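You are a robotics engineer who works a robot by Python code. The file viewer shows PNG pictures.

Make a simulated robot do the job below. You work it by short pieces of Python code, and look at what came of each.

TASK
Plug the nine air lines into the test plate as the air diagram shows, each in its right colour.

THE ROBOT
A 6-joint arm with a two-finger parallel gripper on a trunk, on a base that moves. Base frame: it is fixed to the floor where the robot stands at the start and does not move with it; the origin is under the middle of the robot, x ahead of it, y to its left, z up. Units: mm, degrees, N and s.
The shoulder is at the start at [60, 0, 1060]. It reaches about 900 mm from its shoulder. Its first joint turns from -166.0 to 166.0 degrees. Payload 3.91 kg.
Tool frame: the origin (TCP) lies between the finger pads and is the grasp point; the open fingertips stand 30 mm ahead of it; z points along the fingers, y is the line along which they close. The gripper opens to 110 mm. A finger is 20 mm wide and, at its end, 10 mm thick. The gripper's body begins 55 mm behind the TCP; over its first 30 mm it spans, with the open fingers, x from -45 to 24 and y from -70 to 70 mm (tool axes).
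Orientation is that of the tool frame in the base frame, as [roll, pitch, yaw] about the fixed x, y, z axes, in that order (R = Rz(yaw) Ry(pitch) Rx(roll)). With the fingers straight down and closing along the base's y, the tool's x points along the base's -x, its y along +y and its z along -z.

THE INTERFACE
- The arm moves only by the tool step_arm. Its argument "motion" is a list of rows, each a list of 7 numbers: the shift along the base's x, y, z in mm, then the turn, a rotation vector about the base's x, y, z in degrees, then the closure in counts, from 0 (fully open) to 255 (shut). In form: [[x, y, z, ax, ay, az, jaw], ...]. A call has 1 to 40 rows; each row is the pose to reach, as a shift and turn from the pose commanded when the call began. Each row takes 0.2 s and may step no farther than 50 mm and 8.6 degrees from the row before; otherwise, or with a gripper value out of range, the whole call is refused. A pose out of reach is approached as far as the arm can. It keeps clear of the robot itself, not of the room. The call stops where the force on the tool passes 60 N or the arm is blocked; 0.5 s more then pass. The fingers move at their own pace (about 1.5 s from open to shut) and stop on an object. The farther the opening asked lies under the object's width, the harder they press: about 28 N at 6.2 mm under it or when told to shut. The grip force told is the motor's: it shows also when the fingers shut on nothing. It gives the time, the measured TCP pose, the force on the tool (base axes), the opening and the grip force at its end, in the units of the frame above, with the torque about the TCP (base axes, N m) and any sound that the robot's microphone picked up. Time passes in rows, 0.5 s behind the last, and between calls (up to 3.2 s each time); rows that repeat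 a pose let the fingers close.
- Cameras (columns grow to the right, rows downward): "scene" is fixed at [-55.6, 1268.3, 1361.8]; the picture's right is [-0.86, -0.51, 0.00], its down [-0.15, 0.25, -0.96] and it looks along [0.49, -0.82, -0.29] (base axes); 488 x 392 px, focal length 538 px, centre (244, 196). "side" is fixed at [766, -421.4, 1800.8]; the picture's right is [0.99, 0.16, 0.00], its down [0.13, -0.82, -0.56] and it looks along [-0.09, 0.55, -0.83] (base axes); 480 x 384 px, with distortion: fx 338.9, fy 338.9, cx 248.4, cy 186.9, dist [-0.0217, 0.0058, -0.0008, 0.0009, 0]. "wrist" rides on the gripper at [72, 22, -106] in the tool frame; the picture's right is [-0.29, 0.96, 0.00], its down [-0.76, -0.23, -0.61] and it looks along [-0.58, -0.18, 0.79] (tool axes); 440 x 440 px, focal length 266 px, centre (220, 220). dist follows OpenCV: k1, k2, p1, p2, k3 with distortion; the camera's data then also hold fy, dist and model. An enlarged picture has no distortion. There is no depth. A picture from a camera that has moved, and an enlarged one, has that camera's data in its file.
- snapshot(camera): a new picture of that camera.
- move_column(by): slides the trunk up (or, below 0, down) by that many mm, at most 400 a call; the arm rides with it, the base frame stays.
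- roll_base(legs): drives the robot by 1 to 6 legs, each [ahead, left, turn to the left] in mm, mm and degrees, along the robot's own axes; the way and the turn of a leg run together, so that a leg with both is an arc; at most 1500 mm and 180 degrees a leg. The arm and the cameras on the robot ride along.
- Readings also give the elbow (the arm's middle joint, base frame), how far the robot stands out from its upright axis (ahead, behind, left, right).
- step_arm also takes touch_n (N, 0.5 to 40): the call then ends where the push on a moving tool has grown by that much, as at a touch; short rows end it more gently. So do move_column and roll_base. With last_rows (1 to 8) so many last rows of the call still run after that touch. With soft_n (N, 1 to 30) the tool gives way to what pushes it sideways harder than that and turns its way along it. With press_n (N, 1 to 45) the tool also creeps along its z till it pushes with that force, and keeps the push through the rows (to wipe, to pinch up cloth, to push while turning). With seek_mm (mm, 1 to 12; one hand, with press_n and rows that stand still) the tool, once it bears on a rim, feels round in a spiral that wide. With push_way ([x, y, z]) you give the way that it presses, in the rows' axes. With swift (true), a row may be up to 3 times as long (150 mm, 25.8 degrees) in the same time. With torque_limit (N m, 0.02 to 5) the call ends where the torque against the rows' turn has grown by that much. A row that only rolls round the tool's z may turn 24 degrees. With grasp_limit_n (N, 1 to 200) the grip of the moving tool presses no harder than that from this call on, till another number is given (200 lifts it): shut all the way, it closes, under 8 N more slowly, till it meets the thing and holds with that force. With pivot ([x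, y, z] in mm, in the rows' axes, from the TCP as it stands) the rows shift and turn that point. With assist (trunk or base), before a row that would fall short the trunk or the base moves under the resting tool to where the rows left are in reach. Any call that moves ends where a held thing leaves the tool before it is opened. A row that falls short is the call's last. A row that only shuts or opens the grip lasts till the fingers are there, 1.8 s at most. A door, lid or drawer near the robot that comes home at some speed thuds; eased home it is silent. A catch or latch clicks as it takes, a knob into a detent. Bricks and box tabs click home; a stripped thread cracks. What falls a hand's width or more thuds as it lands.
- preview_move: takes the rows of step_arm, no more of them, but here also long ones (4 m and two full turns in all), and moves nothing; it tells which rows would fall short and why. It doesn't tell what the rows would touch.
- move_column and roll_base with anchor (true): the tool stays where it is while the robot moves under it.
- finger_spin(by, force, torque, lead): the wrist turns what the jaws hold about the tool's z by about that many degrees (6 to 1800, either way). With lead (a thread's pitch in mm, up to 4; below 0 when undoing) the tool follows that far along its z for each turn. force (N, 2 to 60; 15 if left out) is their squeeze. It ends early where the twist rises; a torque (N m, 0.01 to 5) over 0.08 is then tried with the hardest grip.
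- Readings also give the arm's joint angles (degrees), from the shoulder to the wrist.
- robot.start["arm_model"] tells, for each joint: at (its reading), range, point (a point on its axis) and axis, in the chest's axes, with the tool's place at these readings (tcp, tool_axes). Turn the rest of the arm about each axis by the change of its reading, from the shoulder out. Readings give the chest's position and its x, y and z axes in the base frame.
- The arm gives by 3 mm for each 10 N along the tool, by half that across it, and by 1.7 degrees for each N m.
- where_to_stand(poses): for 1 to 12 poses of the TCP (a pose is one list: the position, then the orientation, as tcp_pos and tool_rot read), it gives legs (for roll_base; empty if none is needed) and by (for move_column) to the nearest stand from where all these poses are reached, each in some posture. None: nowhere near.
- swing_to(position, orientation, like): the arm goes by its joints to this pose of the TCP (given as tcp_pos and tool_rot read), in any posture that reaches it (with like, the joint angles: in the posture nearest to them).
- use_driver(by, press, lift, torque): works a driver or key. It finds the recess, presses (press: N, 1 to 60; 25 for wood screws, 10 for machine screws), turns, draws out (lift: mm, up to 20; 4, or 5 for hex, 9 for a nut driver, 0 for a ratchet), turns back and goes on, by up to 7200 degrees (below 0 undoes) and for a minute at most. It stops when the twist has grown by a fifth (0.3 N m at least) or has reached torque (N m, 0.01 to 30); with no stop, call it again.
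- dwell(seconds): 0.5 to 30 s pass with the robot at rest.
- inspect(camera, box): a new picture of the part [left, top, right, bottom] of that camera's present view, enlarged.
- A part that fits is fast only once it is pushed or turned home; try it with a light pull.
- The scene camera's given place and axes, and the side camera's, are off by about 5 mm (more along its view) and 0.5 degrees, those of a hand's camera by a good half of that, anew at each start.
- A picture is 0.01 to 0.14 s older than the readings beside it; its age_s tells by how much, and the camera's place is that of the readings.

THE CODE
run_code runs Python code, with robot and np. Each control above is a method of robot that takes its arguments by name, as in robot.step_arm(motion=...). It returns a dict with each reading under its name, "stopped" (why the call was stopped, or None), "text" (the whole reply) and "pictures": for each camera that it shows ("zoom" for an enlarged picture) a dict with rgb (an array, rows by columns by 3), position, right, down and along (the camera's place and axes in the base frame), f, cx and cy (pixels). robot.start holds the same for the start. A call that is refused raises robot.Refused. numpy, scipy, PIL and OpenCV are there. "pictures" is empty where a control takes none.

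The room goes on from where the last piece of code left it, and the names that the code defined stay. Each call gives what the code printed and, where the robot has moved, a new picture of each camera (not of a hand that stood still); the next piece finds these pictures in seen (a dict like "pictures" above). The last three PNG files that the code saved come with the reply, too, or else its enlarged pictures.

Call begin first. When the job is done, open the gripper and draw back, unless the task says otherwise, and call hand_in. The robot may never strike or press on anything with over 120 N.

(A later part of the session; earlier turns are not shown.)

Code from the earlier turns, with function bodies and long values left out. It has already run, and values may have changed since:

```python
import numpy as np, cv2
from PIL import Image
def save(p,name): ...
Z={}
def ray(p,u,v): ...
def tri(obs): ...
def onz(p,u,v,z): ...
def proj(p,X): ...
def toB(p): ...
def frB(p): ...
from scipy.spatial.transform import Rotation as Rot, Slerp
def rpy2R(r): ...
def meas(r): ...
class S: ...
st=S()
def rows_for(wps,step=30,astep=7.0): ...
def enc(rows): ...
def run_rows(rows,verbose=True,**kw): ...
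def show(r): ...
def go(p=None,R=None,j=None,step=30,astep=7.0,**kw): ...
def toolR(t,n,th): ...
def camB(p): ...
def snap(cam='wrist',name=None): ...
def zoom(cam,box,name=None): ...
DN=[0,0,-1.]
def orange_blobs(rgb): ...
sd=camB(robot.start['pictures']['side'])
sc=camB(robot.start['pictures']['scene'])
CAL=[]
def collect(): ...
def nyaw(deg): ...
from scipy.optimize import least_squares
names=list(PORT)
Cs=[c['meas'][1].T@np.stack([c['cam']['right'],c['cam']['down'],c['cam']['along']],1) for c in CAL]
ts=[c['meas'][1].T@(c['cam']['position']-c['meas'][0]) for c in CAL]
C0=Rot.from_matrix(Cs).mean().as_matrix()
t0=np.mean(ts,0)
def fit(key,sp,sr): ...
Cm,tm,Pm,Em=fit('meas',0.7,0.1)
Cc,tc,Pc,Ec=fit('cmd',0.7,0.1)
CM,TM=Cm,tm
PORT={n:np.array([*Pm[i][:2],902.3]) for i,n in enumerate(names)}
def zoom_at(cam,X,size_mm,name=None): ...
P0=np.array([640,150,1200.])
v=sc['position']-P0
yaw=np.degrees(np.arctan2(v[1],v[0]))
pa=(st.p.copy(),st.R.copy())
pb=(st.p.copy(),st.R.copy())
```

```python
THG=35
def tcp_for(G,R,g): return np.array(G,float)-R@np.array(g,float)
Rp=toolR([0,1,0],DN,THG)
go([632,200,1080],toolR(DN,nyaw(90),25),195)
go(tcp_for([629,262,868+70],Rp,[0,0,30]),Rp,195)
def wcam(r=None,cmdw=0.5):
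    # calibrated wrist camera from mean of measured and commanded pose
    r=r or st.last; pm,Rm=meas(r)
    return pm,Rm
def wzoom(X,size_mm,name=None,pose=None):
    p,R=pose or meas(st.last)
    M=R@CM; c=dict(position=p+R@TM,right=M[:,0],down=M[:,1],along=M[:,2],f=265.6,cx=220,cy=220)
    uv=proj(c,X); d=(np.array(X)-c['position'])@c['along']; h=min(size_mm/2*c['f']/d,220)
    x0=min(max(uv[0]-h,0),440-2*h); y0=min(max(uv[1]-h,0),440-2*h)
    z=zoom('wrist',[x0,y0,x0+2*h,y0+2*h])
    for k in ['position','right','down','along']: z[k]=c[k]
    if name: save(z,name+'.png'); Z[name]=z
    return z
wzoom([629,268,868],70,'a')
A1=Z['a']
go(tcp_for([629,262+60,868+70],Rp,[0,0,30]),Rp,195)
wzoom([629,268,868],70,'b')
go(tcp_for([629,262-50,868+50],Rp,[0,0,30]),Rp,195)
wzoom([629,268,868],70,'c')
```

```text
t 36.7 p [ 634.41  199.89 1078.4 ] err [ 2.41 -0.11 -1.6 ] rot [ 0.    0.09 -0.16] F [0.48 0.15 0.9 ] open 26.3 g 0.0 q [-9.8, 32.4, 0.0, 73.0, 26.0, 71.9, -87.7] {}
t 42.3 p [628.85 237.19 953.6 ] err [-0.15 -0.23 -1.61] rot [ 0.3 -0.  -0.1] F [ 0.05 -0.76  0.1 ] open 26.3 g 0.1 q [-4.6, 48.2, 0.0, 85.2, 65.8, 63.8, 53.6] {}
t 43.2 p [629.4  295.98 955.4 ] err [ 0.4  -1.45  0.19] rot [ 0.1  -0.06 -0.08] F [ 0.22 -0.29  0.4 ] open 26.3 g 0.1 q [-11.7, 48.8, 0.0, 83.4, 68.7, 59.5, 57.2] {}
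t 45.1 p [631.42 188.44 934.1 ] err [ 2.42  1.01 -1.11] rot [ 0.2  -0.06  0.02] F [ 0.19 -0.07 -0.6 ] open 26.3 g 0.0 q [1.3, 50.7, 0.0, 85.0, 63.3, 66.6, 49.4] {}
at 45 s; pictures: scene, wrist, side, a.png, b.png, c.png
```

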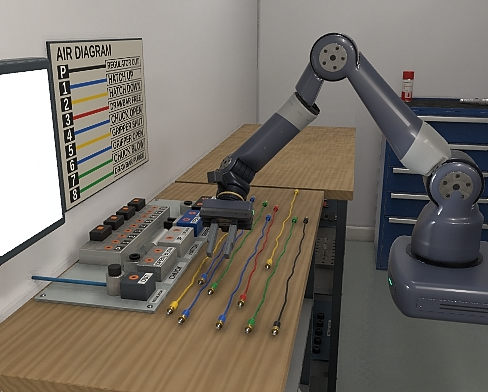

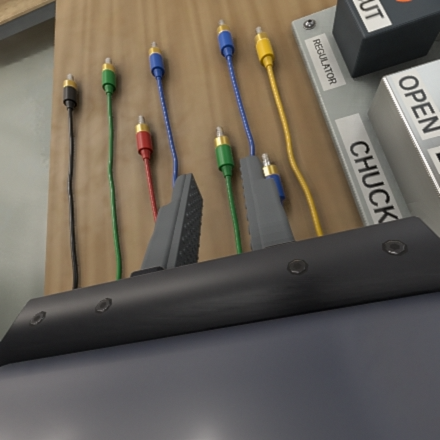

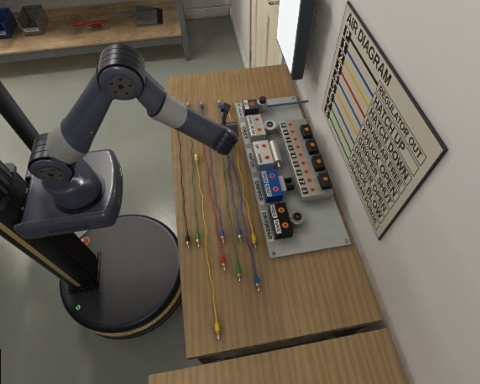

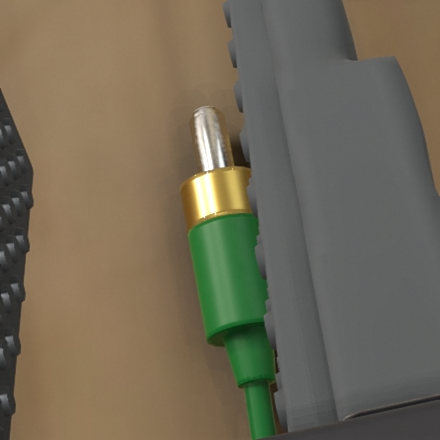

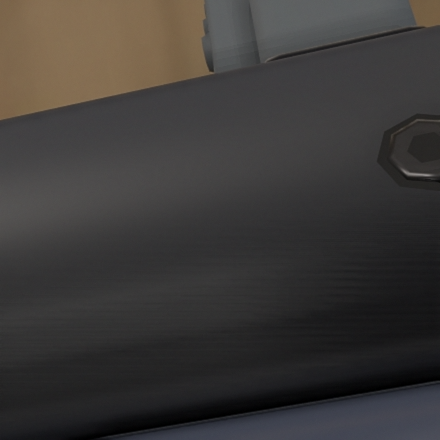

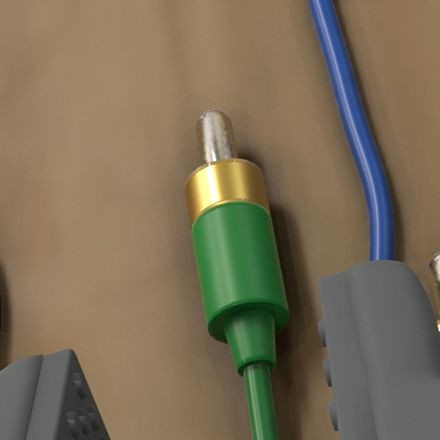

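```python
a,c=Z['a'],Z['c']
for n,u,v in [('apex',(205,106),(213,109)),('cf',(180,190),(185,181)),('j',(188,235),(191,228)),('sr',(207,338),(208,326)),('re',(237,383),(237,369))]:
    print(n,tri([(a,*u),(c,*v)]))
for n,l,r_ in [('tip',(197,130),(233,127)),('cf',(185,181),(263,174)),('j',(191,228),(271,216)),('sr',(208,326),(289,315)),('re',(237,369),(276,363)),('hose',(247,410),(273,407))]:
    L,R_=onz(c,*l,867),onz(c,*r_,867); print(n,(L+R_)/2,np.linalg.norm(L-R_))
print(onz(c,213,109,867),c['position'])
```

```text
apex (array([631.18, 286.85, 870.35]), [0.53, 0.53])
cf (array([625.14, 271.85, 875.01]), [0.58, 0.58])
j (array([624.41, 265.38, 871.99]), [0.39, 0.39])
sr (array([623.9 , 248.95, 870.08]), [0.37, 0.37])
re (array([626.83, 241.39, 868.42]), [0.34, 0.34])
tip [631.01 285.7  867.  ] 6.079937571464802
cf [630.83 276.15 867.  ] 12.956664857295051
j [630.52 267.74 867.  ] 13.095893253610114
sr [630.15 249.76 867.  ] 12.873088060575926
re [630.01 241.77 867.  ] 6.122742210020174
hose [629.27 234.66 867.  ] 4.031625926332665
[631.34 289.48 867.  ] [ 652.49  143.39 1053.21]
at 45 s; pictures: none, as the robot has not moved
```

```python
from scipy.ndimage import map_coordinates, gaussian_filter
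# plug model: s=0 at the collar's front face, +s toward the tip
DIM=dict(tip=13.5,rt=3.0,r=6.5,col=8.0,slv=26.0,rel=34.0)
def projN(p,X):
    d=np.asarray(X,float)-p['position']; z=d@p['along']
    return np.stack([p['cx']+p['f']*(d@p['right'])/z,p['cy']+p['f']*(d@p['down'])/z],-1)
def outline(O,t,cam,D=None):
    D=D or DIM
    v=cam['position']-O; v=v/np.linalg.norm(v); w=np.cross(t,v); w/=np.linalg.norm(w); u=np.cross(w,t)
    P=[];T=[]
    for sg in (-1,1):
        for s in np.linspace(-D['slv']+1,-1,14): P.append(O+t*s+sg*w*D['r']); T.append(t)
        fr=(v@t)
        for s in np.linspace(1 if fr>0 else 1+6.5*abs(fr)/max(np.sqrt(1-fr*fr),.3),D['tip']-3,6): P.append(O+t*s+sg*w*D['rt']); T.append(t)
    for s in (0,-D['col'],-D['slv']):
        for a in np.radians(np.linspace(-65,65,9)):
            P.append(O+t*s+D['r']*(np.cos(a)*u+np.sin(a)*w)); T.append(-np.sin(a)*u+np.cos(a)*w)
    e=np.cross(w,v); e=e*np.sign(e@t)
    for a in np.radians(np.linspace(-50,50,5)):
        P.append(O+t*(D['tip']-D['rt'])+D['rt']*(np.cos(a)*e+np.sin(a)*w)); T.append(-np.sin(a)*e+np.cos(a)*w)
    return np.array(P),np.array(T)
def hidden(P,cam):
    if 'tool' not in cam: return np.zeros(len(P),bool)
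    p,R,op=cam['tool']; o=R.T@(cam['position']-p); Q=(P-p)@R; h=np.zeros(len(P),bool); y=op/2
    boxes=[((-10.5,y-0.3,-55),(10.5,y+11,30.5)),((-10.5,-y-11,-55),(10.5,-y+0.3,30.5)),((-10.5,y,-55),(10.5,y+15,1)),((-10.5,-y-15,-55),(10.5,-y,1)),((-25,-56,-100),(25,56,-54))]
    for lo,hi in boxes:
        d=Q-o; d[np.abs(d)<1e-9]=1e-9; t1=(np.array(lo)-o)/d; t2=(np.array(hi)-o)/d
        tn=np.minimum(t1,t2).max(1); tf=np.maximum(t1,t2).min(1); h|=(tn<tf)&(tn<1)&(tf>0)
    return h
def labim(cam):
    if '_lab' not in cam:
        L=cv2.cvtColor(np.asarray(cam['rgb']).astype(np.uint8),cv2.COLOR_RGB2LAB).astype(float); L[...,0]*=0.5
        cam['_lab']=gaussian_filter(L,(1,1,0))
    return cam['_lab']
def edges(cam,P,T,rng):
    uv=projN(cam,P); d=projN(cam,P+T*0.1)-uv; d/=np.linalg.norm(d,axis=1)[:,None]; n=np.c_[-d[:,1],d[:,0]]
    ks=np.arange(-rng-1,rng+1.01,0.5); L=labim(cam)
    S_=uv[:,None,:]+ks[None,:,None]*n[:,None,:]
    val=np.stack([map_coordinates(L[...,c],[S_[...,1]-0.5,S_[...,0]-0.5],order=1,mode='nearest') for c in range(3)],-1)
    g=np.linalg.norm(val[:,4:]-val[:,:-4],axis=-1); kk=ks[2:-2]
    sc_=np.minimum(g,12)+0.15*g; sc_=sc_*(1-0.4*(kk/rng)**2); i=sc_.argmax(1); gm=g[np.arange(len(P)),i]
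    H,W=L.shape[:2]; ok=(gm>2.5)&(uv[:,0]>2)&(uv[:,0]<W-2)&(uv[:,1]>2)&(uv[:,1]<H-2)&~hidden(P,cam)
    return uv+kk[i][:,None]*n,n,ok
def score(cam,O,t):
    if '_g' not in cam:
        L=gaussian_filter(labim(cam),(2,2,0)); cam['_g']=(np.gradient(L,axis=1),np.gradient(L,axis=0))
    gx,gy=cam['_g']; P,T=outline(O,t,cam); uv=projN(cam,P); d=projN(cam,P+T*0.1)-uv; d/=np.linalg.norm(d,axis=1)[:,None]
    H,W=gx.shape[:2]; iu=np.clip(uv[:,0].astype(int),0,W-1); iv=np.clip(uv[:,1].astype(int),0,H-1)
    g=np.linalg.norm(-d[:,1:2]*gx[iv,iu]+d[:,0:1]*gy[iv,iu],axis=1)
    return np.minimum(g,2.5).mean()
def fitplug(cams,par,x0,sig,rngs=(12,8,5,3,3)):
    x=np.array(x0,float); sig=np.array(sig,float)
    for rng in rngs:
        O,t=par(x)[:2]; D=par(x)[2] if len(par(x))>2 else None
        E=[edges(c,*outline(O,t,c,D),rng*c.get('k',1)) for c in cams]
        def res(x):
            q=par(x); out=[]
            for c,(m,n,ok) in zip(cams,E):
                uv=projN(c,outline(q[0],q[1],c,q[2] if len(q)>2 else None)[0]); e=((uv-m)*n).sum(1)[ok]
                out.append(np.sign(e)*np.sqrt(2*np.log1p((e/1.2)**2/2)))
            return np.concatenate(out+[(x-x0)/sig])
        s=least_squares(res,x,x_scale=sig); x=s.x
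    e=res(x)[:-len(x)]
    return x,dict(n=len(e),inl=round(float((np.abs(e)<1).mean()),2))
def overlay(cam,O,t,name,marks=(),D=None,k=2):
    im=cv2.resize(np.asarray(cam['rgb']).astype(np.uint8),None,fx=k,fy=k,interpolation=cv2.INTER_CUBIC)
    if O is not None:
        P,T=outline(O,t,cam,D); h=hidden(P,cam)
        for uv,hh in zip(projN(cam,P),h): cv2.circle(im,tuple(int(round(k*x-0.5)) for x in uv),2 if k>1 else 1,(255,0,255) if not hh else (0,255,255),-1)
    for X in marks: cv2.drawMarker(im,tuple(int(round(k*x-0.5)) for x in projN(cam,X)),(0,255,0),cv2.MARKER_CROSS,10,1)
    if name: Image.fromarray(im).save(name+'.png')
    return im
def dirv(yaw,pit=0): 
    yaw,pit=np.radians([yaw,pit]); return np.array([np.cos(yaw)*np.cos(pit),np.sin(yaw)*np.cos(pit),np.sin(pit)])
_wz=wzoom
def wzoom(X,size_mm,name=None,pose=None):
    z=_wz(X,size_mm,name,pose); z['tool']=(*(pose or meas(st.last)),st.last['opening']); return z
c=wzoom([630,266,867],62,'c')
go(tcp_for([570,262-20,868+80],Rp,[0,0,30]),Rp,195)
b=wzoom([630,266,867],62,'b')
def par(x): return np.array(x[:3]),dirv(x[3],x[4]),dict(tip=x[5],rt=x[6],r=x[7],col=x[8],slv=x[9],rel=34)
x,inf=fitplug([b,c],par,[630.8,276,867,88.5,0,13.5,3,6.5,8,26],[3,3,3,5,3,1,.3,.3,1,1],rngs=(16,12,8,5,3,3)); print(x,inf)
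overlay(b,*par(x)[:2],'b',D=par(x)[2]); _=overlay(c,*par(x)[:2],'c',D=par(x)[2])
```

```text
t 46.3 p [571.87 218.01 963.2 ] err [ 1.87  0.58 -2.01] rot [ 0.2  -0.06  0.02] F [ 0.02 -0.54 -0.4 ] open 26.3 g 0.1 q [-2.7, 41.1, 0.0, 97.5, 66.9, 62.9, 47.7] {}
[630.39 275.06 865.8   88.93   0.53  13.7    1.91   6.48   7.4   25.25] {'n': 144, 'inl': 0.86}
at 46 s; pictures: scene, wrist, side, b.png, c.png
```

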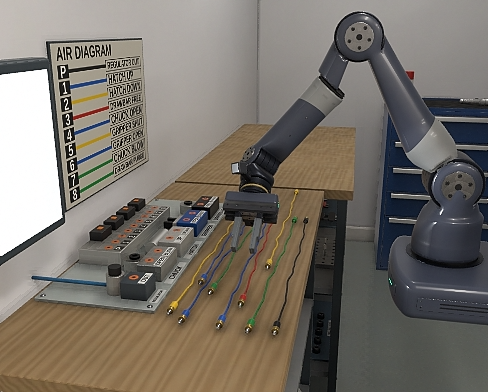

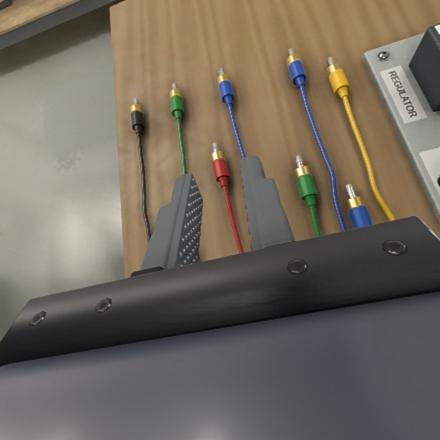

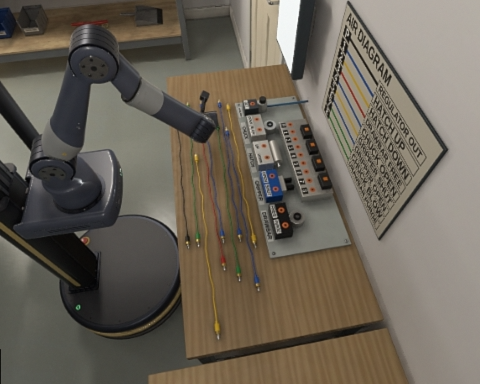

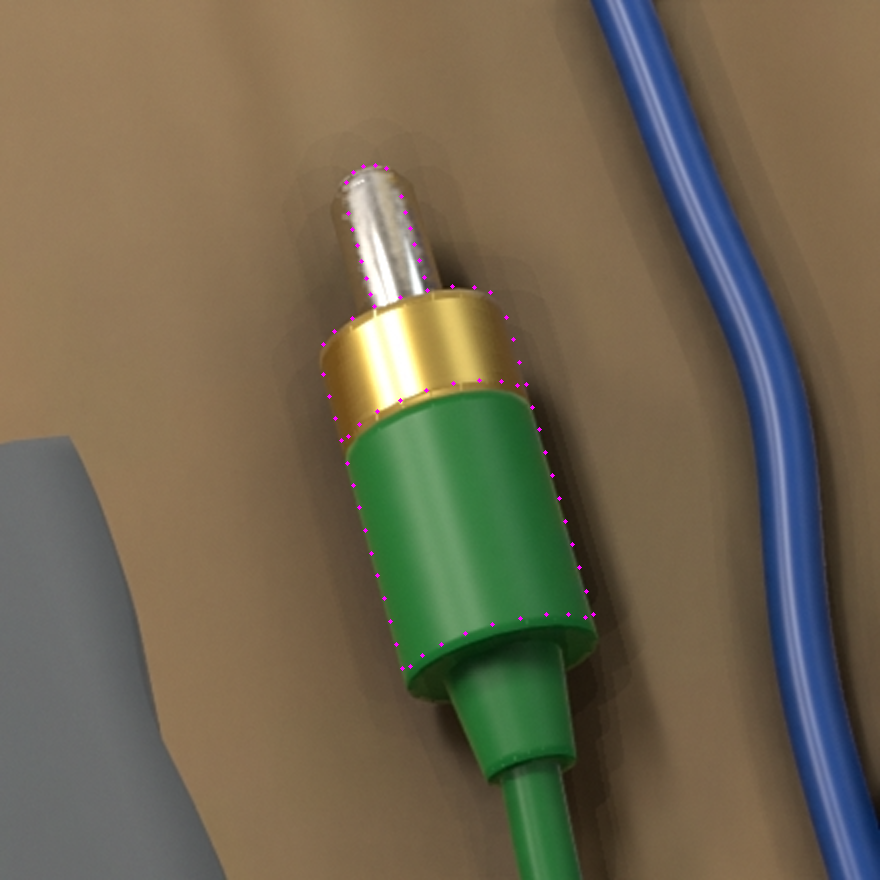

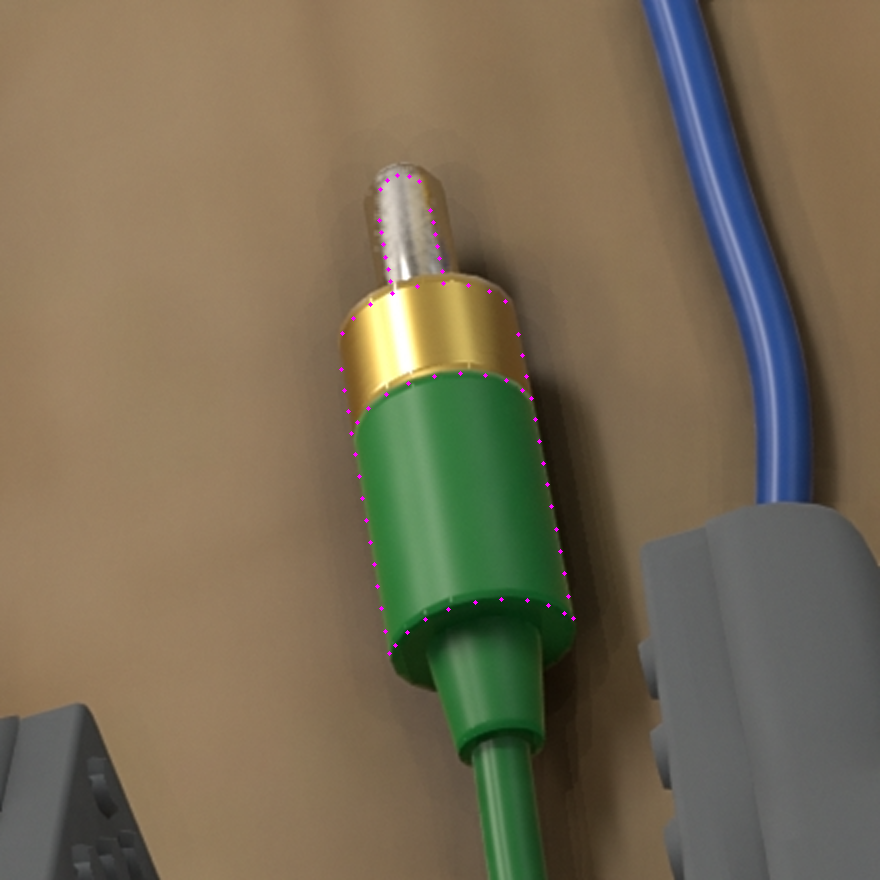

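```python
DIM.update(tip=13.7,col=7.7,slv=25.6,rt=2.8)
def jw(mm): return float(np.clip((110.1-mm)/110*255,0,255))
def grasp_pose(O,t,th=THG,h=5.5,s=17,n=DN):
    R=toolR(t,n,th); c,s_=np.cos(np.radians(th)),np.sin(np.radians(th))
    tt=np.array([s_,0,c]); nn=np.array([-c,0,s_]); Ot=np.array([-10,0,30.])-h*nn+s*tt
    return np.array(O)-R@Ot,R,Ot,tt
ZP=866.5
def fit_table(cams,O,yaw,sp=3):
    par=lambda x:(np.array(x[:3]),dirv(x[3]))
    x,inf=fitplug(cams,par,[O[0],O[1],ZP,yaw],[sp,sp,0.5,5]); return x[:3],x[3],inf
O,yaw=np.array([630.4,275,ZP]),89
p,R,Ot,tt=grasp_pose(O,dirv(yaw)); print(p,Ot,tt)
go(p+[0,0,50],R,jw(20))
go(p+[0,0,16],R,jw(20),step=17)
c=wzoom(O-dirv(yaw)*8,62,'c'); O2,yaw2,inf=fit_table([c],O,yaw); print(O2,yaw2,inf); _=overlay(c,O2,dirv(yaw2),'c')
```

```text
[629.77 239.17 886.4 ] [ 4.26  0.   40.77] [0.57 0.   0.82]
t 47.3 p [629.58 239.27 933.3 ] err [-0.19  0.1  -3.1 ] rot [0.   0.23 0.33] F [-0.65  0.55  0.3 ] open 20.1 g 0.1 q [-4.9, 50.5, 0.0, 85.3, 67.1, 62.3, 51.8] {}
t 48.2 p [630.89 239.97 903.  ] err [1.12 0.8  0.6 ] rot [0.   0.11 0.06] F [-0.73 -0.27 -0.6 ] open 20.1 g 0.1 q [-5.0, 54.5, 0.0, 84.9, 69.1, 60.8, 47.9] {}
[631.02 275.06 866.56] 88.1632509354191 {'n': 55, 'inl': 0.85}
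at 48 s; pictures: scene, wrist, side, c.png
```

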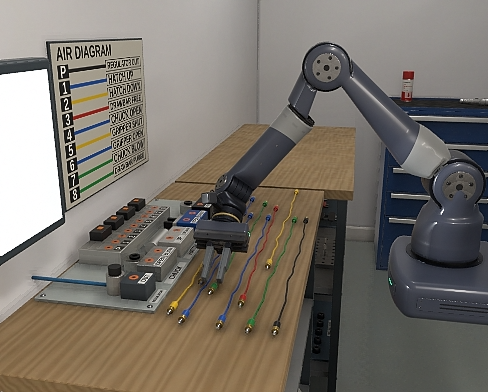

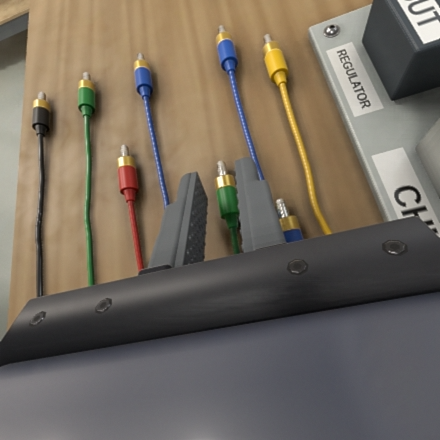

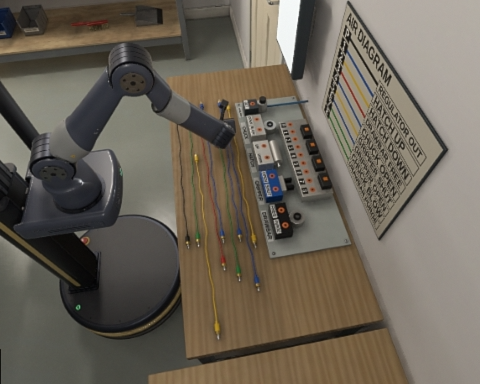

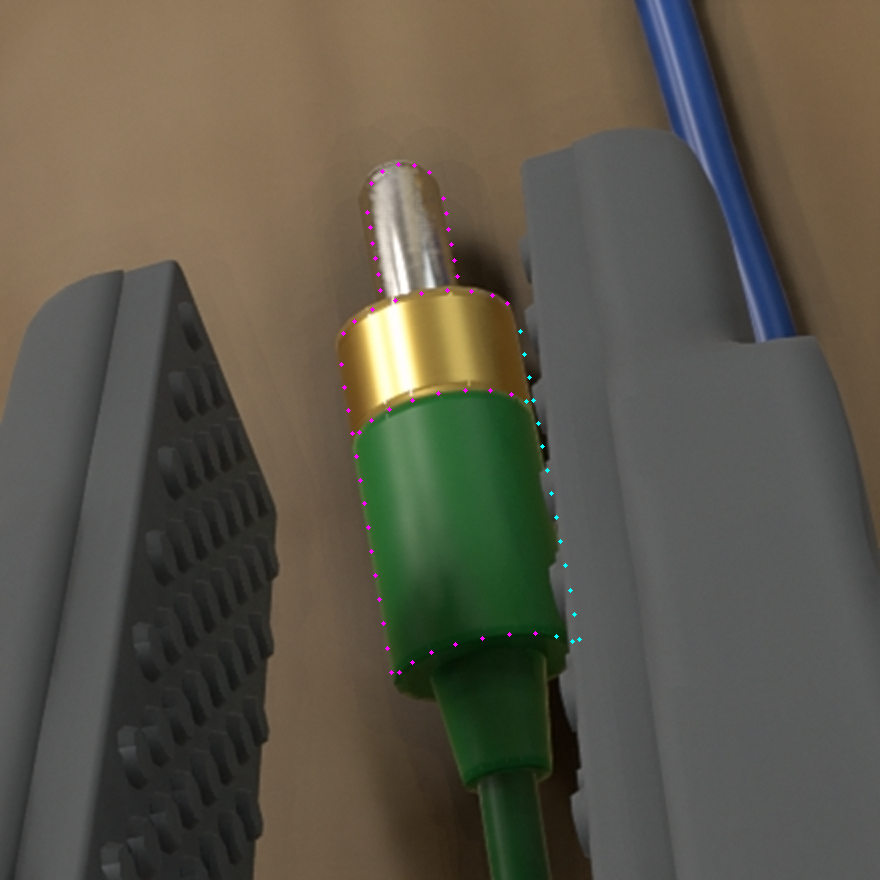

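```python
p,R,Ot,tt=grasp_pose([630.2,274.8,ZP],dirv(88.5))
go(p+[0,0,4],R,step=4,touch_n=3)
r=go(p+[0,0,-4],R,step=0.5,touch_n=2)
print(r['text']); print(p)
```

```text
t 49.4 p [630.57 239.66 890.4 ] err [1.31 0.69 0.  ] rot [-0.1   0.17  0.35] F [ 0.06 -0.44  1.1 ] open 20.1 g 0.1 q [-5.0, 56.0, 0.0, 85.0, 70.1, 60.0, 46.5] {}
STOP: stopped in row 11: the force on the tool changed by as much as was asked; the commanded pose now lies on the row's line, as far along as the tool got
t 52.1 p [630.12 239.29 886.9 ] err [0. 0. 0.] rot [0. 0. 0.] F [-0.77 -0.37  0.5 ] open 19.8 g 0.0 q [-4.9, 56.4, 0.0, 85.1, 70.4, 59.8, 46.0] {}
time: 52.1
tcp_pos: [514.1, 435.9, 886.9]
tool_rot: [-179.7, -54.9, 108.0]
contact_force: [-0.6, -0.6, 0.5]
ft_torque: [0.02, 0.0, -0.02]
opening: 19.8
grasp_force: 0.0
joint angles: [-4.9, 56.4, 0.0, 85.1, 70.4, 59.8, 46.0]
elbow: [397.3, 199.9, 1286.6]
joints allow a turn about the tool's z of: [120.0, -210.0]
trunk travel left (down, up): [-500.0, 90.0]
robot x, y, heading: [77.5, 57.4, 19.4]
stands out: [590.0, 296.0, 296.0, 296.0]
chest position: [79.8, 61.5, 1059.8]
chest axes: [[0.9431, 0.3324, -0.0009], [-0.3324, 0.9431, -0.0006], [0.0007, 0.0008, 1.0]]
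stopped in row 11: the force on the tool changed by as much as was asked; the commanded pose now lies on the row's line, as far along as the tool got
[629.26 238.97 886.4 ]
at 52 s; pictures: scene, wrist, side
```

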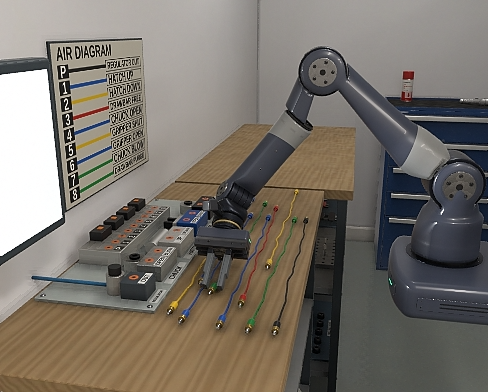

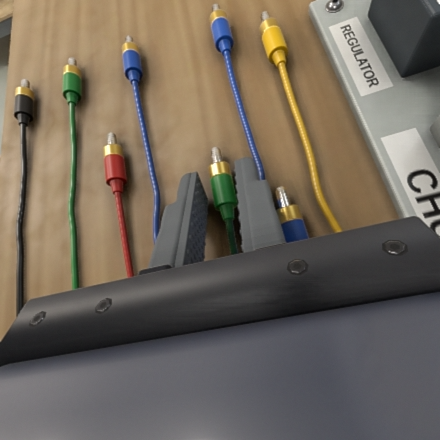

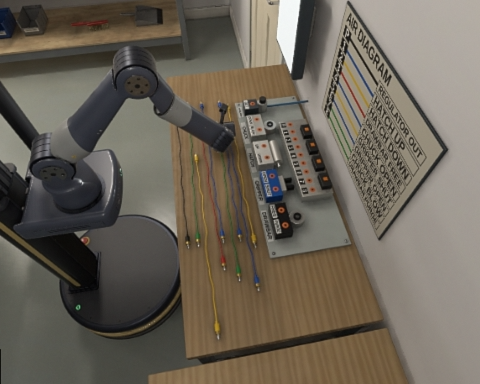

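```python
def run_rows(rows,verbose=True,**kw):
    r=None
    while rows:
        ch,rows=rows[:40],rows[40:]
        r=robot.step_arm(motion=enc(ch),**kw); st.last=r
        pm,Rm=meas(r); st.jaw=ch[-1][2]
        if 'press_n' in kw or 'soft_n' in kw:
            st.p,st.R=pm,Rm
            if r['stopped']: print('STOP:',r['stopped']); break
        elif r['stopped']:
            print('STOP:',r['stopped'])
            pts=[(st.p,st.R)]+[(c[0],c[1]) for c in ch]; best=None
            for (a,Ra),(b,Rb) in zip(pts[:-1],pts[1:]):
                d=b-a; u=np.clip((pm-a)@d/max(d@d,1e-9),0,1); q=a+u*d; e=np.linalg.norm(q-pm)
                if best is None or e<best[0]: best=(e,q,Ra,Rb)
            if best[0]<3 and np.allclose(best[2],best[3]): st.p,st.R=best[1],best[2].copy()
            else: st.p,st.R=pm,Rm
            break
        else: st.p,st.R=ch[-1][0].copy(),ch[-1][1].copy()
    if verbose: show(r)
    ex=[l for l in r['text'].split('\n') if not l.split(':')[0] in ('time','tcp_pos','tool_rot','contact_force','ft_torque','opening','grasp_force','joint angles','elbow',"joints allow a turn about the tool's z of",'trunk travel left (down, up)','robot x, y, heading','stands out','chest position','chest axes') and l!=r['stopped']]
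    if ex: print('   >>',ex)
    return r
def hold(n=3,j=None,**kw): return run_rows([(st.p.copy(),st.R.copy(),st.jaw if j is None else j)]*n,**kw)
def inhand(th=THG,Ot=None,name='h',show_=True):
    pose=(st.p.copy(),st.R.copy()); Ot=np.array(Ot,float)
    tt=np.array([np.sin(np.radians(th)),0,np.cos(np.radians(th))])
    c=wzoom(pose[0]+pose[1]@(Ot-6*tt),55,None,pose)
    def loc(x):
        a,b=np.radians(x[3:5]); t=np.array([np.sin(a)*np.cos(b),np.sin(b),np.cos(a)*np.cos(b)]); return np.array(x[:3]),t
    def par(x):
        o,t=loc(x); return pose[0]+pose[1]@o,pose[1]@t
    x,inf=fitplug([c],par,[*Ot,th,0],[2,1,2,4,2],rngs=(16,12,8,5,3,3))
    if show_: overlay(c,*par(x),name)
    print('inhand',x,inf); return loc(x)
st.p=np.array([629.26,238.97,886.5]); st.R=R
hold(4,255)
go(st.p+[0,0,40],step=15)
Oh,th_=inhand(Ot=Ot); print(Ot)
```

```text
t 53.3 p [630.06 239.73 887.1 ] err [0.8  0.76 0.6 ] rot [-0.1   0.17  0.15] F [-0.44  0.26 -0.5 ] open 11.8 g 27.5 q [-5.0, 56.3, 0.0, 85.1, 70.3, 59.8, 46.1] {}
   >> ['mean force: [-0.04, -0.18, 0.03]']
t 54.4 p [629.56 239.8  927.  ] err [0.3  0.83 0.5 ] rot [-0.1   0.17  0.15] F [-0.04 -0.41  0.1 ] open 11.8 g 27.6 q [-5.0, 51.1, 0.0, 85.7, 67.9, 61.4, 51.0] {}
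inhand [ 3.51  0.14 40.62 34.65  0.59] {'n': 39, 'inl': 0.92}
[ 4.26  0.   40.77]
at 54 s; pictures: scene, wrist, side, h.png
```

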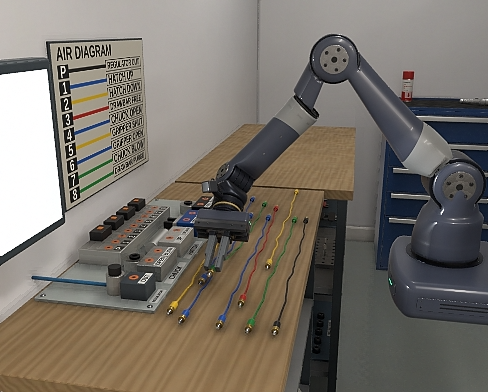

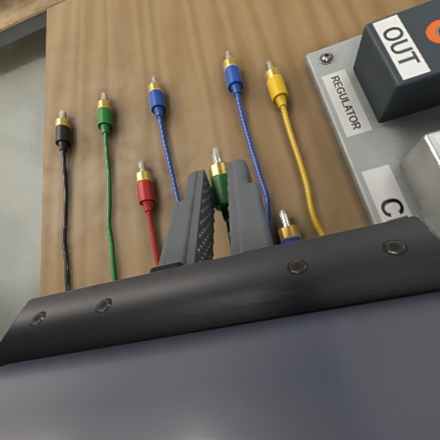

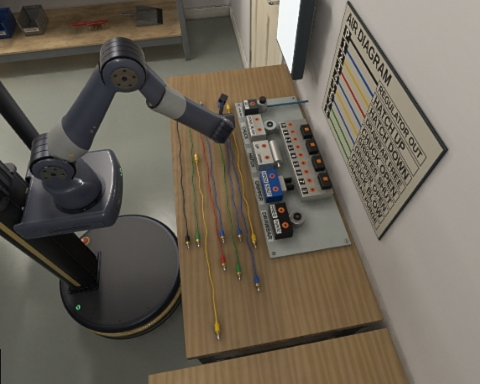

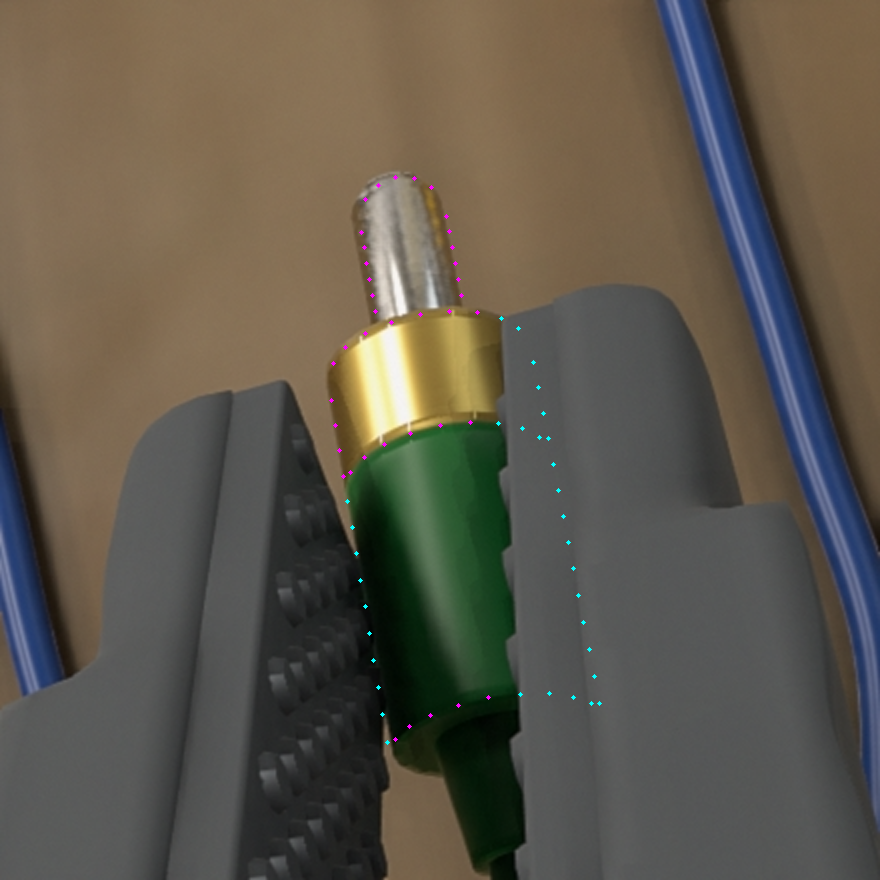

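```python
H=S(); H.O,H.t=Oh,th_
def thH(): return np.degrees(np.arctan2(H.t[0],H.t[2]))
def wpO(O,R,j=None): return (np.array(O,float)-R@H.O,R,j)
def Rins(yaw=0): return toolR(DN,nyaw(yaw),thH())
def curO(): return st.p+st.R@H.O
def views(cen=(720,20,900),size=620):
    zoom_at('side',cen,size,'a'); zoom_at('scene',cen,size*0.65,'b')
print(curO())
run_rows(rows_for([wpO([640,220,960],st.R),wpO([700,120,985],Rins(-60)),wpO([790,20,985],Rins(0))],step=20,astep=6))
views()
```

```text
[630.33 274.24 906.08]
t 60.9 p [ 772.48   19.99 1020.4 ] err [ 2.69  0.13 -0.01] rot [ 0.25 -0.15  0.17] F [-0.43  0.58 -0.4 ] open 11.8 g 27.8 q [1.3, 39.7, 0.0, 75.6, 1.9, 30.0, -2.7] {}
at 61 s; pictures: scene, wrist, side, a.png, b.png
```

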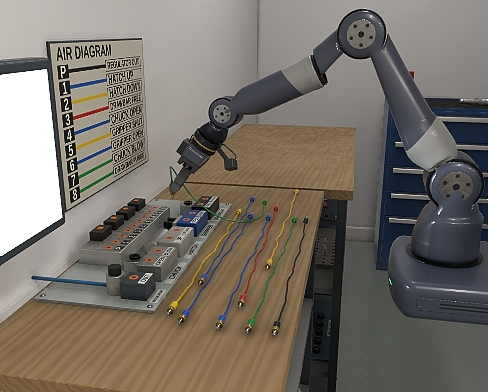

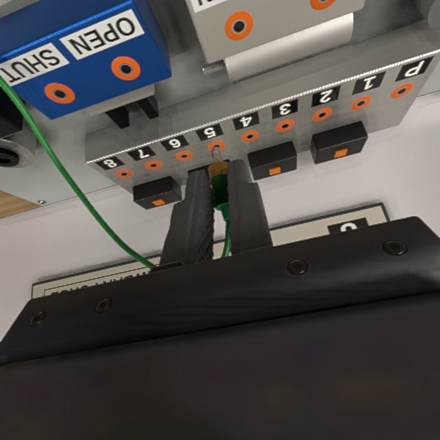

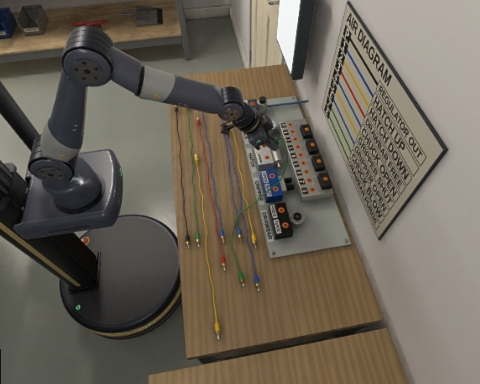

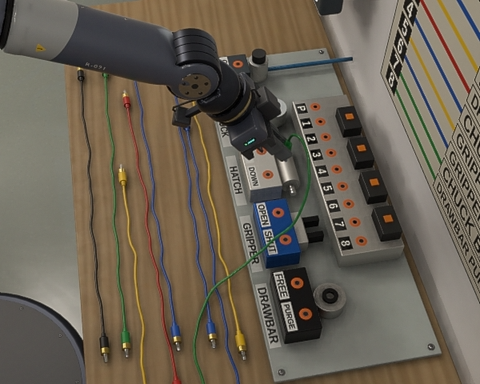

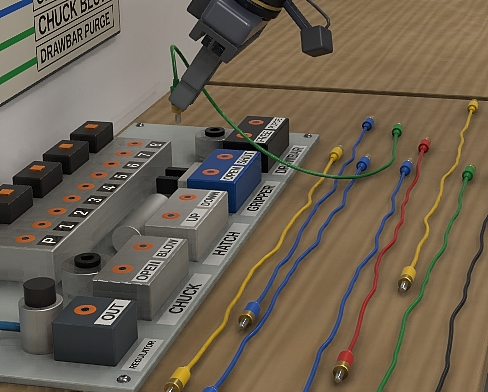

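```python
def portfix(which,pose=None,verbose=True):
    # true tool position from the port rings in the wrist picture
    pose=pose or (st.p.copy(),st.R.copy()); p,R=pose; M=R@CM; o=p+R@TM
    c0=dict(position=o,right=M[:,0],down=M[:,1],along=M[:,2],f=265.6,cx=220,cy=220,tool=(p,R,st.last['opening']))
    obs=[]
    for n in which:
        X=PORT[n]
        if (X-o)@M[:,2]<30: continue
        u,v=proj(c0,X)
        if not(15<u<425 and 15<v<300) or hidden(X[None],c0)[0]: continue
        z=wzoom(X,40,None,pose); best=None
        for e,q,hole in orange_blobs(z['rgb']):
            if not hole or abs(q-1)>0.02: continue
            d=np.linalg.norm(np.array(e[0])-proj(z,X))*np.linalg.norm(X-o)/z['f']
            if d<5 and (best is None or d<best[0]): best=(d,e)
        if best: obs.append((n,z,best[1]))
    A=np.radians(np.arange(0,360,15)); ring=np.c_[9*np.cos(A),9*np.sin(A),0*A]
    def res(d):
        out=[]
        for n,z,e in obs:
            uv=projN(z,PORT[n]+ring-d); ce=cv2.fitEllipse((uv*100).astype(np.float32))[0]
            out+=list((np.array(ce)/100-0.5-np.array(e[0]))/z['f']/0.0006)
        return np.array(out+list(d/1.5))
    s=least_squares(res,np.zeros(3),diff_step=None,x_scale=1,jac=lambda d:np.stack([(res(d+0.2*e)-res(d-0.2*e))/0.4 for e in np.eye(3)],1))
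    if verbose: print('portfix',[o_[0] for o_ in obs],s.x,'res',np.round(res(s.x)[:-3],1))
    return s.x
tgt=PORT['8']
run_rows(rows_for([wpO(tgt+[-20,20,60],Rins()),wpO(tgt+[0,0,24],Rins())],step=15))
d=portfix('87654')
H.O,H.t=inhand(Ot=H.O)
a=zoom_at('scene',tgt+[0,0,20],120,'a'); b=zoom_at('side',tgt+[0,0,20],120,'b')
print(curO()+d-tgt)
```

```text
t 63.9 p [ 871.06 -101.27  961.6 ] err [ 1.88 -0.2  -0.11] rot [ 0.25 -0.15  0.17] F [-0.38  0.13 -0.7 ] open 11.8 g 28.2 q [12.4, 60.7, 0.0, 47.4, 11.7, 38.4, -19.5] {}
portfix ['8', '7', '6', '5'] [ 1.3  -0.35 -0.01] res [ 0.2 -1.3 -0.7  0.4  0.1 -0.3  0.4  1.2]
inhand [ 4.01  0.19 40.62 35.84 -0.39] {'n': 36, 'inl': 0.97}
[ 0.89 -0.3  23.7 ]
at 64 s; pictures: scene, wrist, side, h.png, a.png, b.png
```

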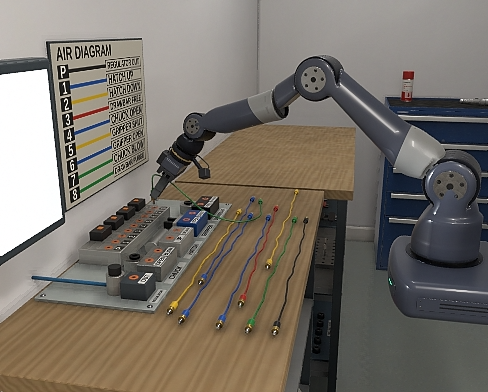

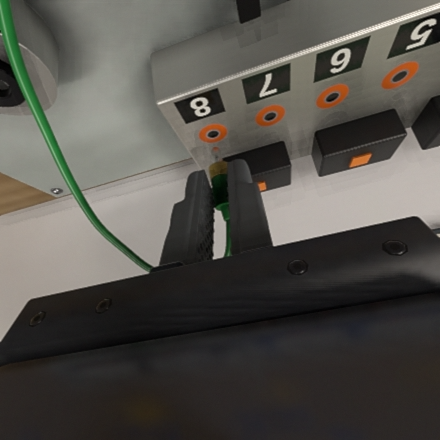

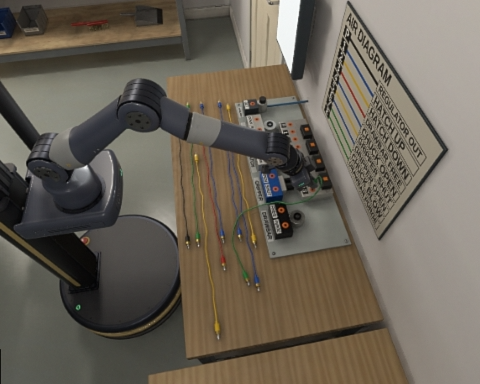

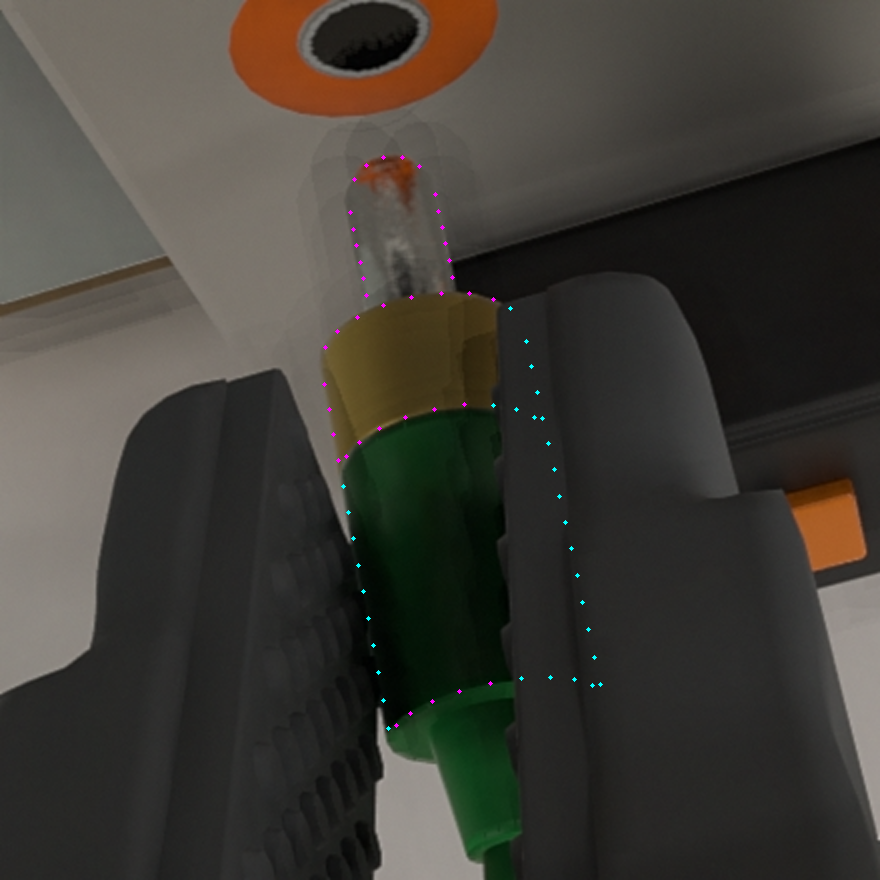

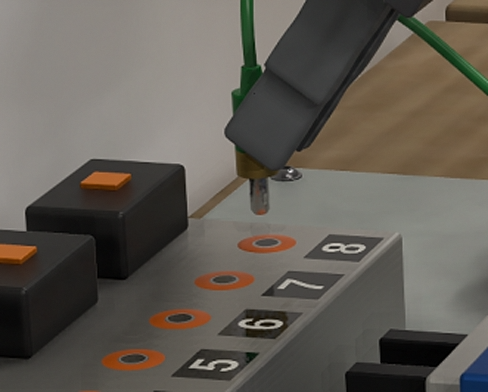

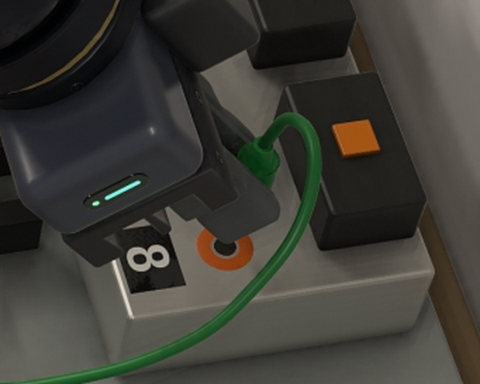

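```python
go(st.p+[-1.3,0.3,-7],step=4)
off=d+0  # true minus commanded
print(curO()+off-tgt)
r=go(st.p+[0,0,-19],step=1,touch_n=3)
print(curO()+off-tgt)
a=zoom_at('scene',tgt+[0,0,20],120,'a'); c=wzoom(tgt+[0,0,8],55,'c')
```

```text
t 64.8 p [ 869.46 -101.88  955.4 ] err [ 1.58 -1.1   0.69] rot [ 0.25 -0.15  0.17] F [-0.25  0.19 -0.3 ] open 11.8 g 27.5 q [12.4, 61.0, 0.0, 48.2, 12.0, 37.3, -19.8] {}
[-0.41 -0.   16.7 ]
STOP: stopped in row 9: the force on the tool changed by as much as was asked; the commanded pose now lies on the row's line, as far along as the tool got
t 67.1 p [ 869.2  -100.51  948.7 ] err [1.33 0.26 0.  ] rot [ 0.25 -0.15  0.17] F [0.67 0.4  0.4 ] open 11.8 g 27.8 q [12.4, 61.4, 0.0, 48.4, 12.2, 36.6, -20.1] {}
[-0.41 -0.   10.69]
at 67 s; pictures: scene, wrist, side, a.png, c.png
```

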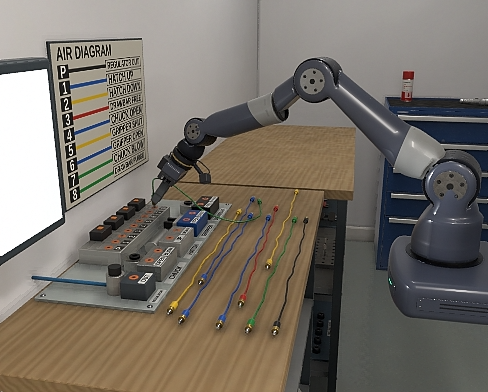

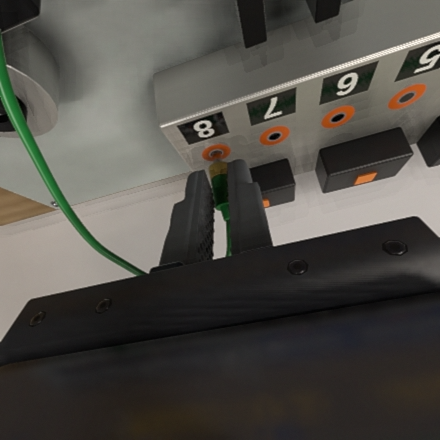

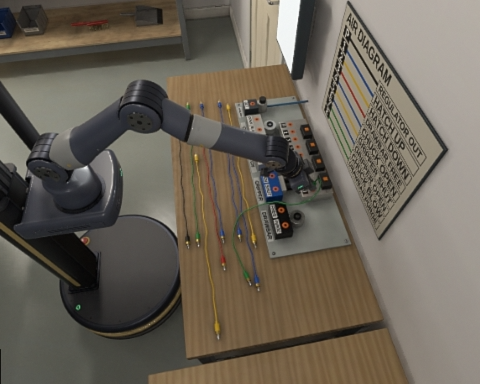

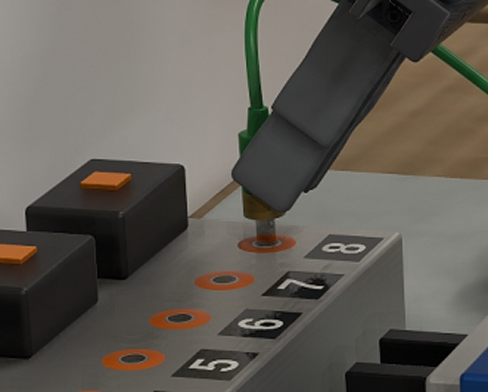

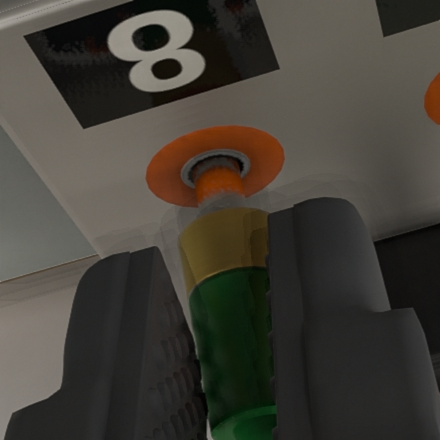

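```python
for i in range(12):
    r=run_rows(rows_for([(st.p+[0,0,-1.5],None,None)],step=0.75)+[(st.p+[0,0,-1.5],st.R,st.jaw)]*2,verbose=False)
    F=toB(r['contact_force']); pm,Rm=meas(r)
    print(i,'cmd h',(curO()+off-tgt)[2].round(1),'meas h',(pm+Rm@H.O-tgt)[2].round(1),F,toB(r['ft_torque']))
    if F[2]>18 or r['stopped']: break
a=zoom_at('scene',tgt+[0,0,20],120,'a'); c=wzoom(tgt+[0,0,8],55,'c')
```

```text
>> ['mean force: [0.22, 0.24, 3.11]']
0 cmd h 9.2 meas h 10.8 [-0.34  0.54  2.1 ] [ 0.05 -0.04 -0.01]
   >> ['mean force: [-0.69, 0.22, 4.08]']
1 cmd h 7.7 meas h 10.3 [-1.45  0.41  3.8 ] [-0.01 -0.02 -0.01]
   >> ['mean force: [-0.79, 0.13, 3.35]']
2 cmd h 6.2 meas h 8.5 [-1.09  1.13  3.3 ] [ 0.01 -0.03  0.  ]
   >> ['mean force: [-1.1, 0.63, 4.65]']
3 cmd h 4.7 meas h 8.2 [-1.04  0.37  4.  ] [ 0.06 -0.07  0.01]
   >> ['mean force: [-1.24, 0.64, 5.77]']
4 cmd h 3.2 meas h 7.5 [-0.76  1.44  7.2 ] [ 0.05 -0.09  0.01]
   >> ['mean force: [-1.46, 0.48, 7.61]']
5 cmd h 1.7 meas h 7.1 [-2.17  0.77  7.5 ] [ 0.05 -0.1   0.02]
   >> ['mean force: [-2.29, 0.35, 8.78]']
6 cmd h 0.2 meas h 6.4 [-1.07  0.27  9.5 ] [ 0.03 -0.12  0.01]
   >> ['mean force: [-2.4, -0.27, 10.07]']
7 cmd h -1.3 meas h 6.1 [-2.39  0.74 10.  ] [ 0.04 -0.15  0.03]
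   >> ['mean force: [-0.92, 0.68, 11.57]']
8 cmd h -2.8 meas h 5.0 [-0.45  1.43 11.7 ] [ 0.08 -0.24  0.  ]
   >> ['mean force: [-2.35, 0.52, 13.62]']
9 cmd h -4.3 meas h 4.4 [-2.58  2.29 13.3 ] [ 0.07 -0.19  0.05]
   >> ['mean force: [-3.2, -0.18, 10.03]', 'heard: snap']
10 cmd h -5.8 meas h 0.2 [-4.16  0.84 10.8 ] [ 0.02 -0.03  0.03]
   >> ['mean force: [-2.33, -0.11, 12.6]']
11 cmd h -7.3 meas h 0.2 [-2.97  1.79 11.3 ] [ 0.04 -0.15  0.03]
at 78 s; pictures: scene, wrist, side, a.png, c.png
```

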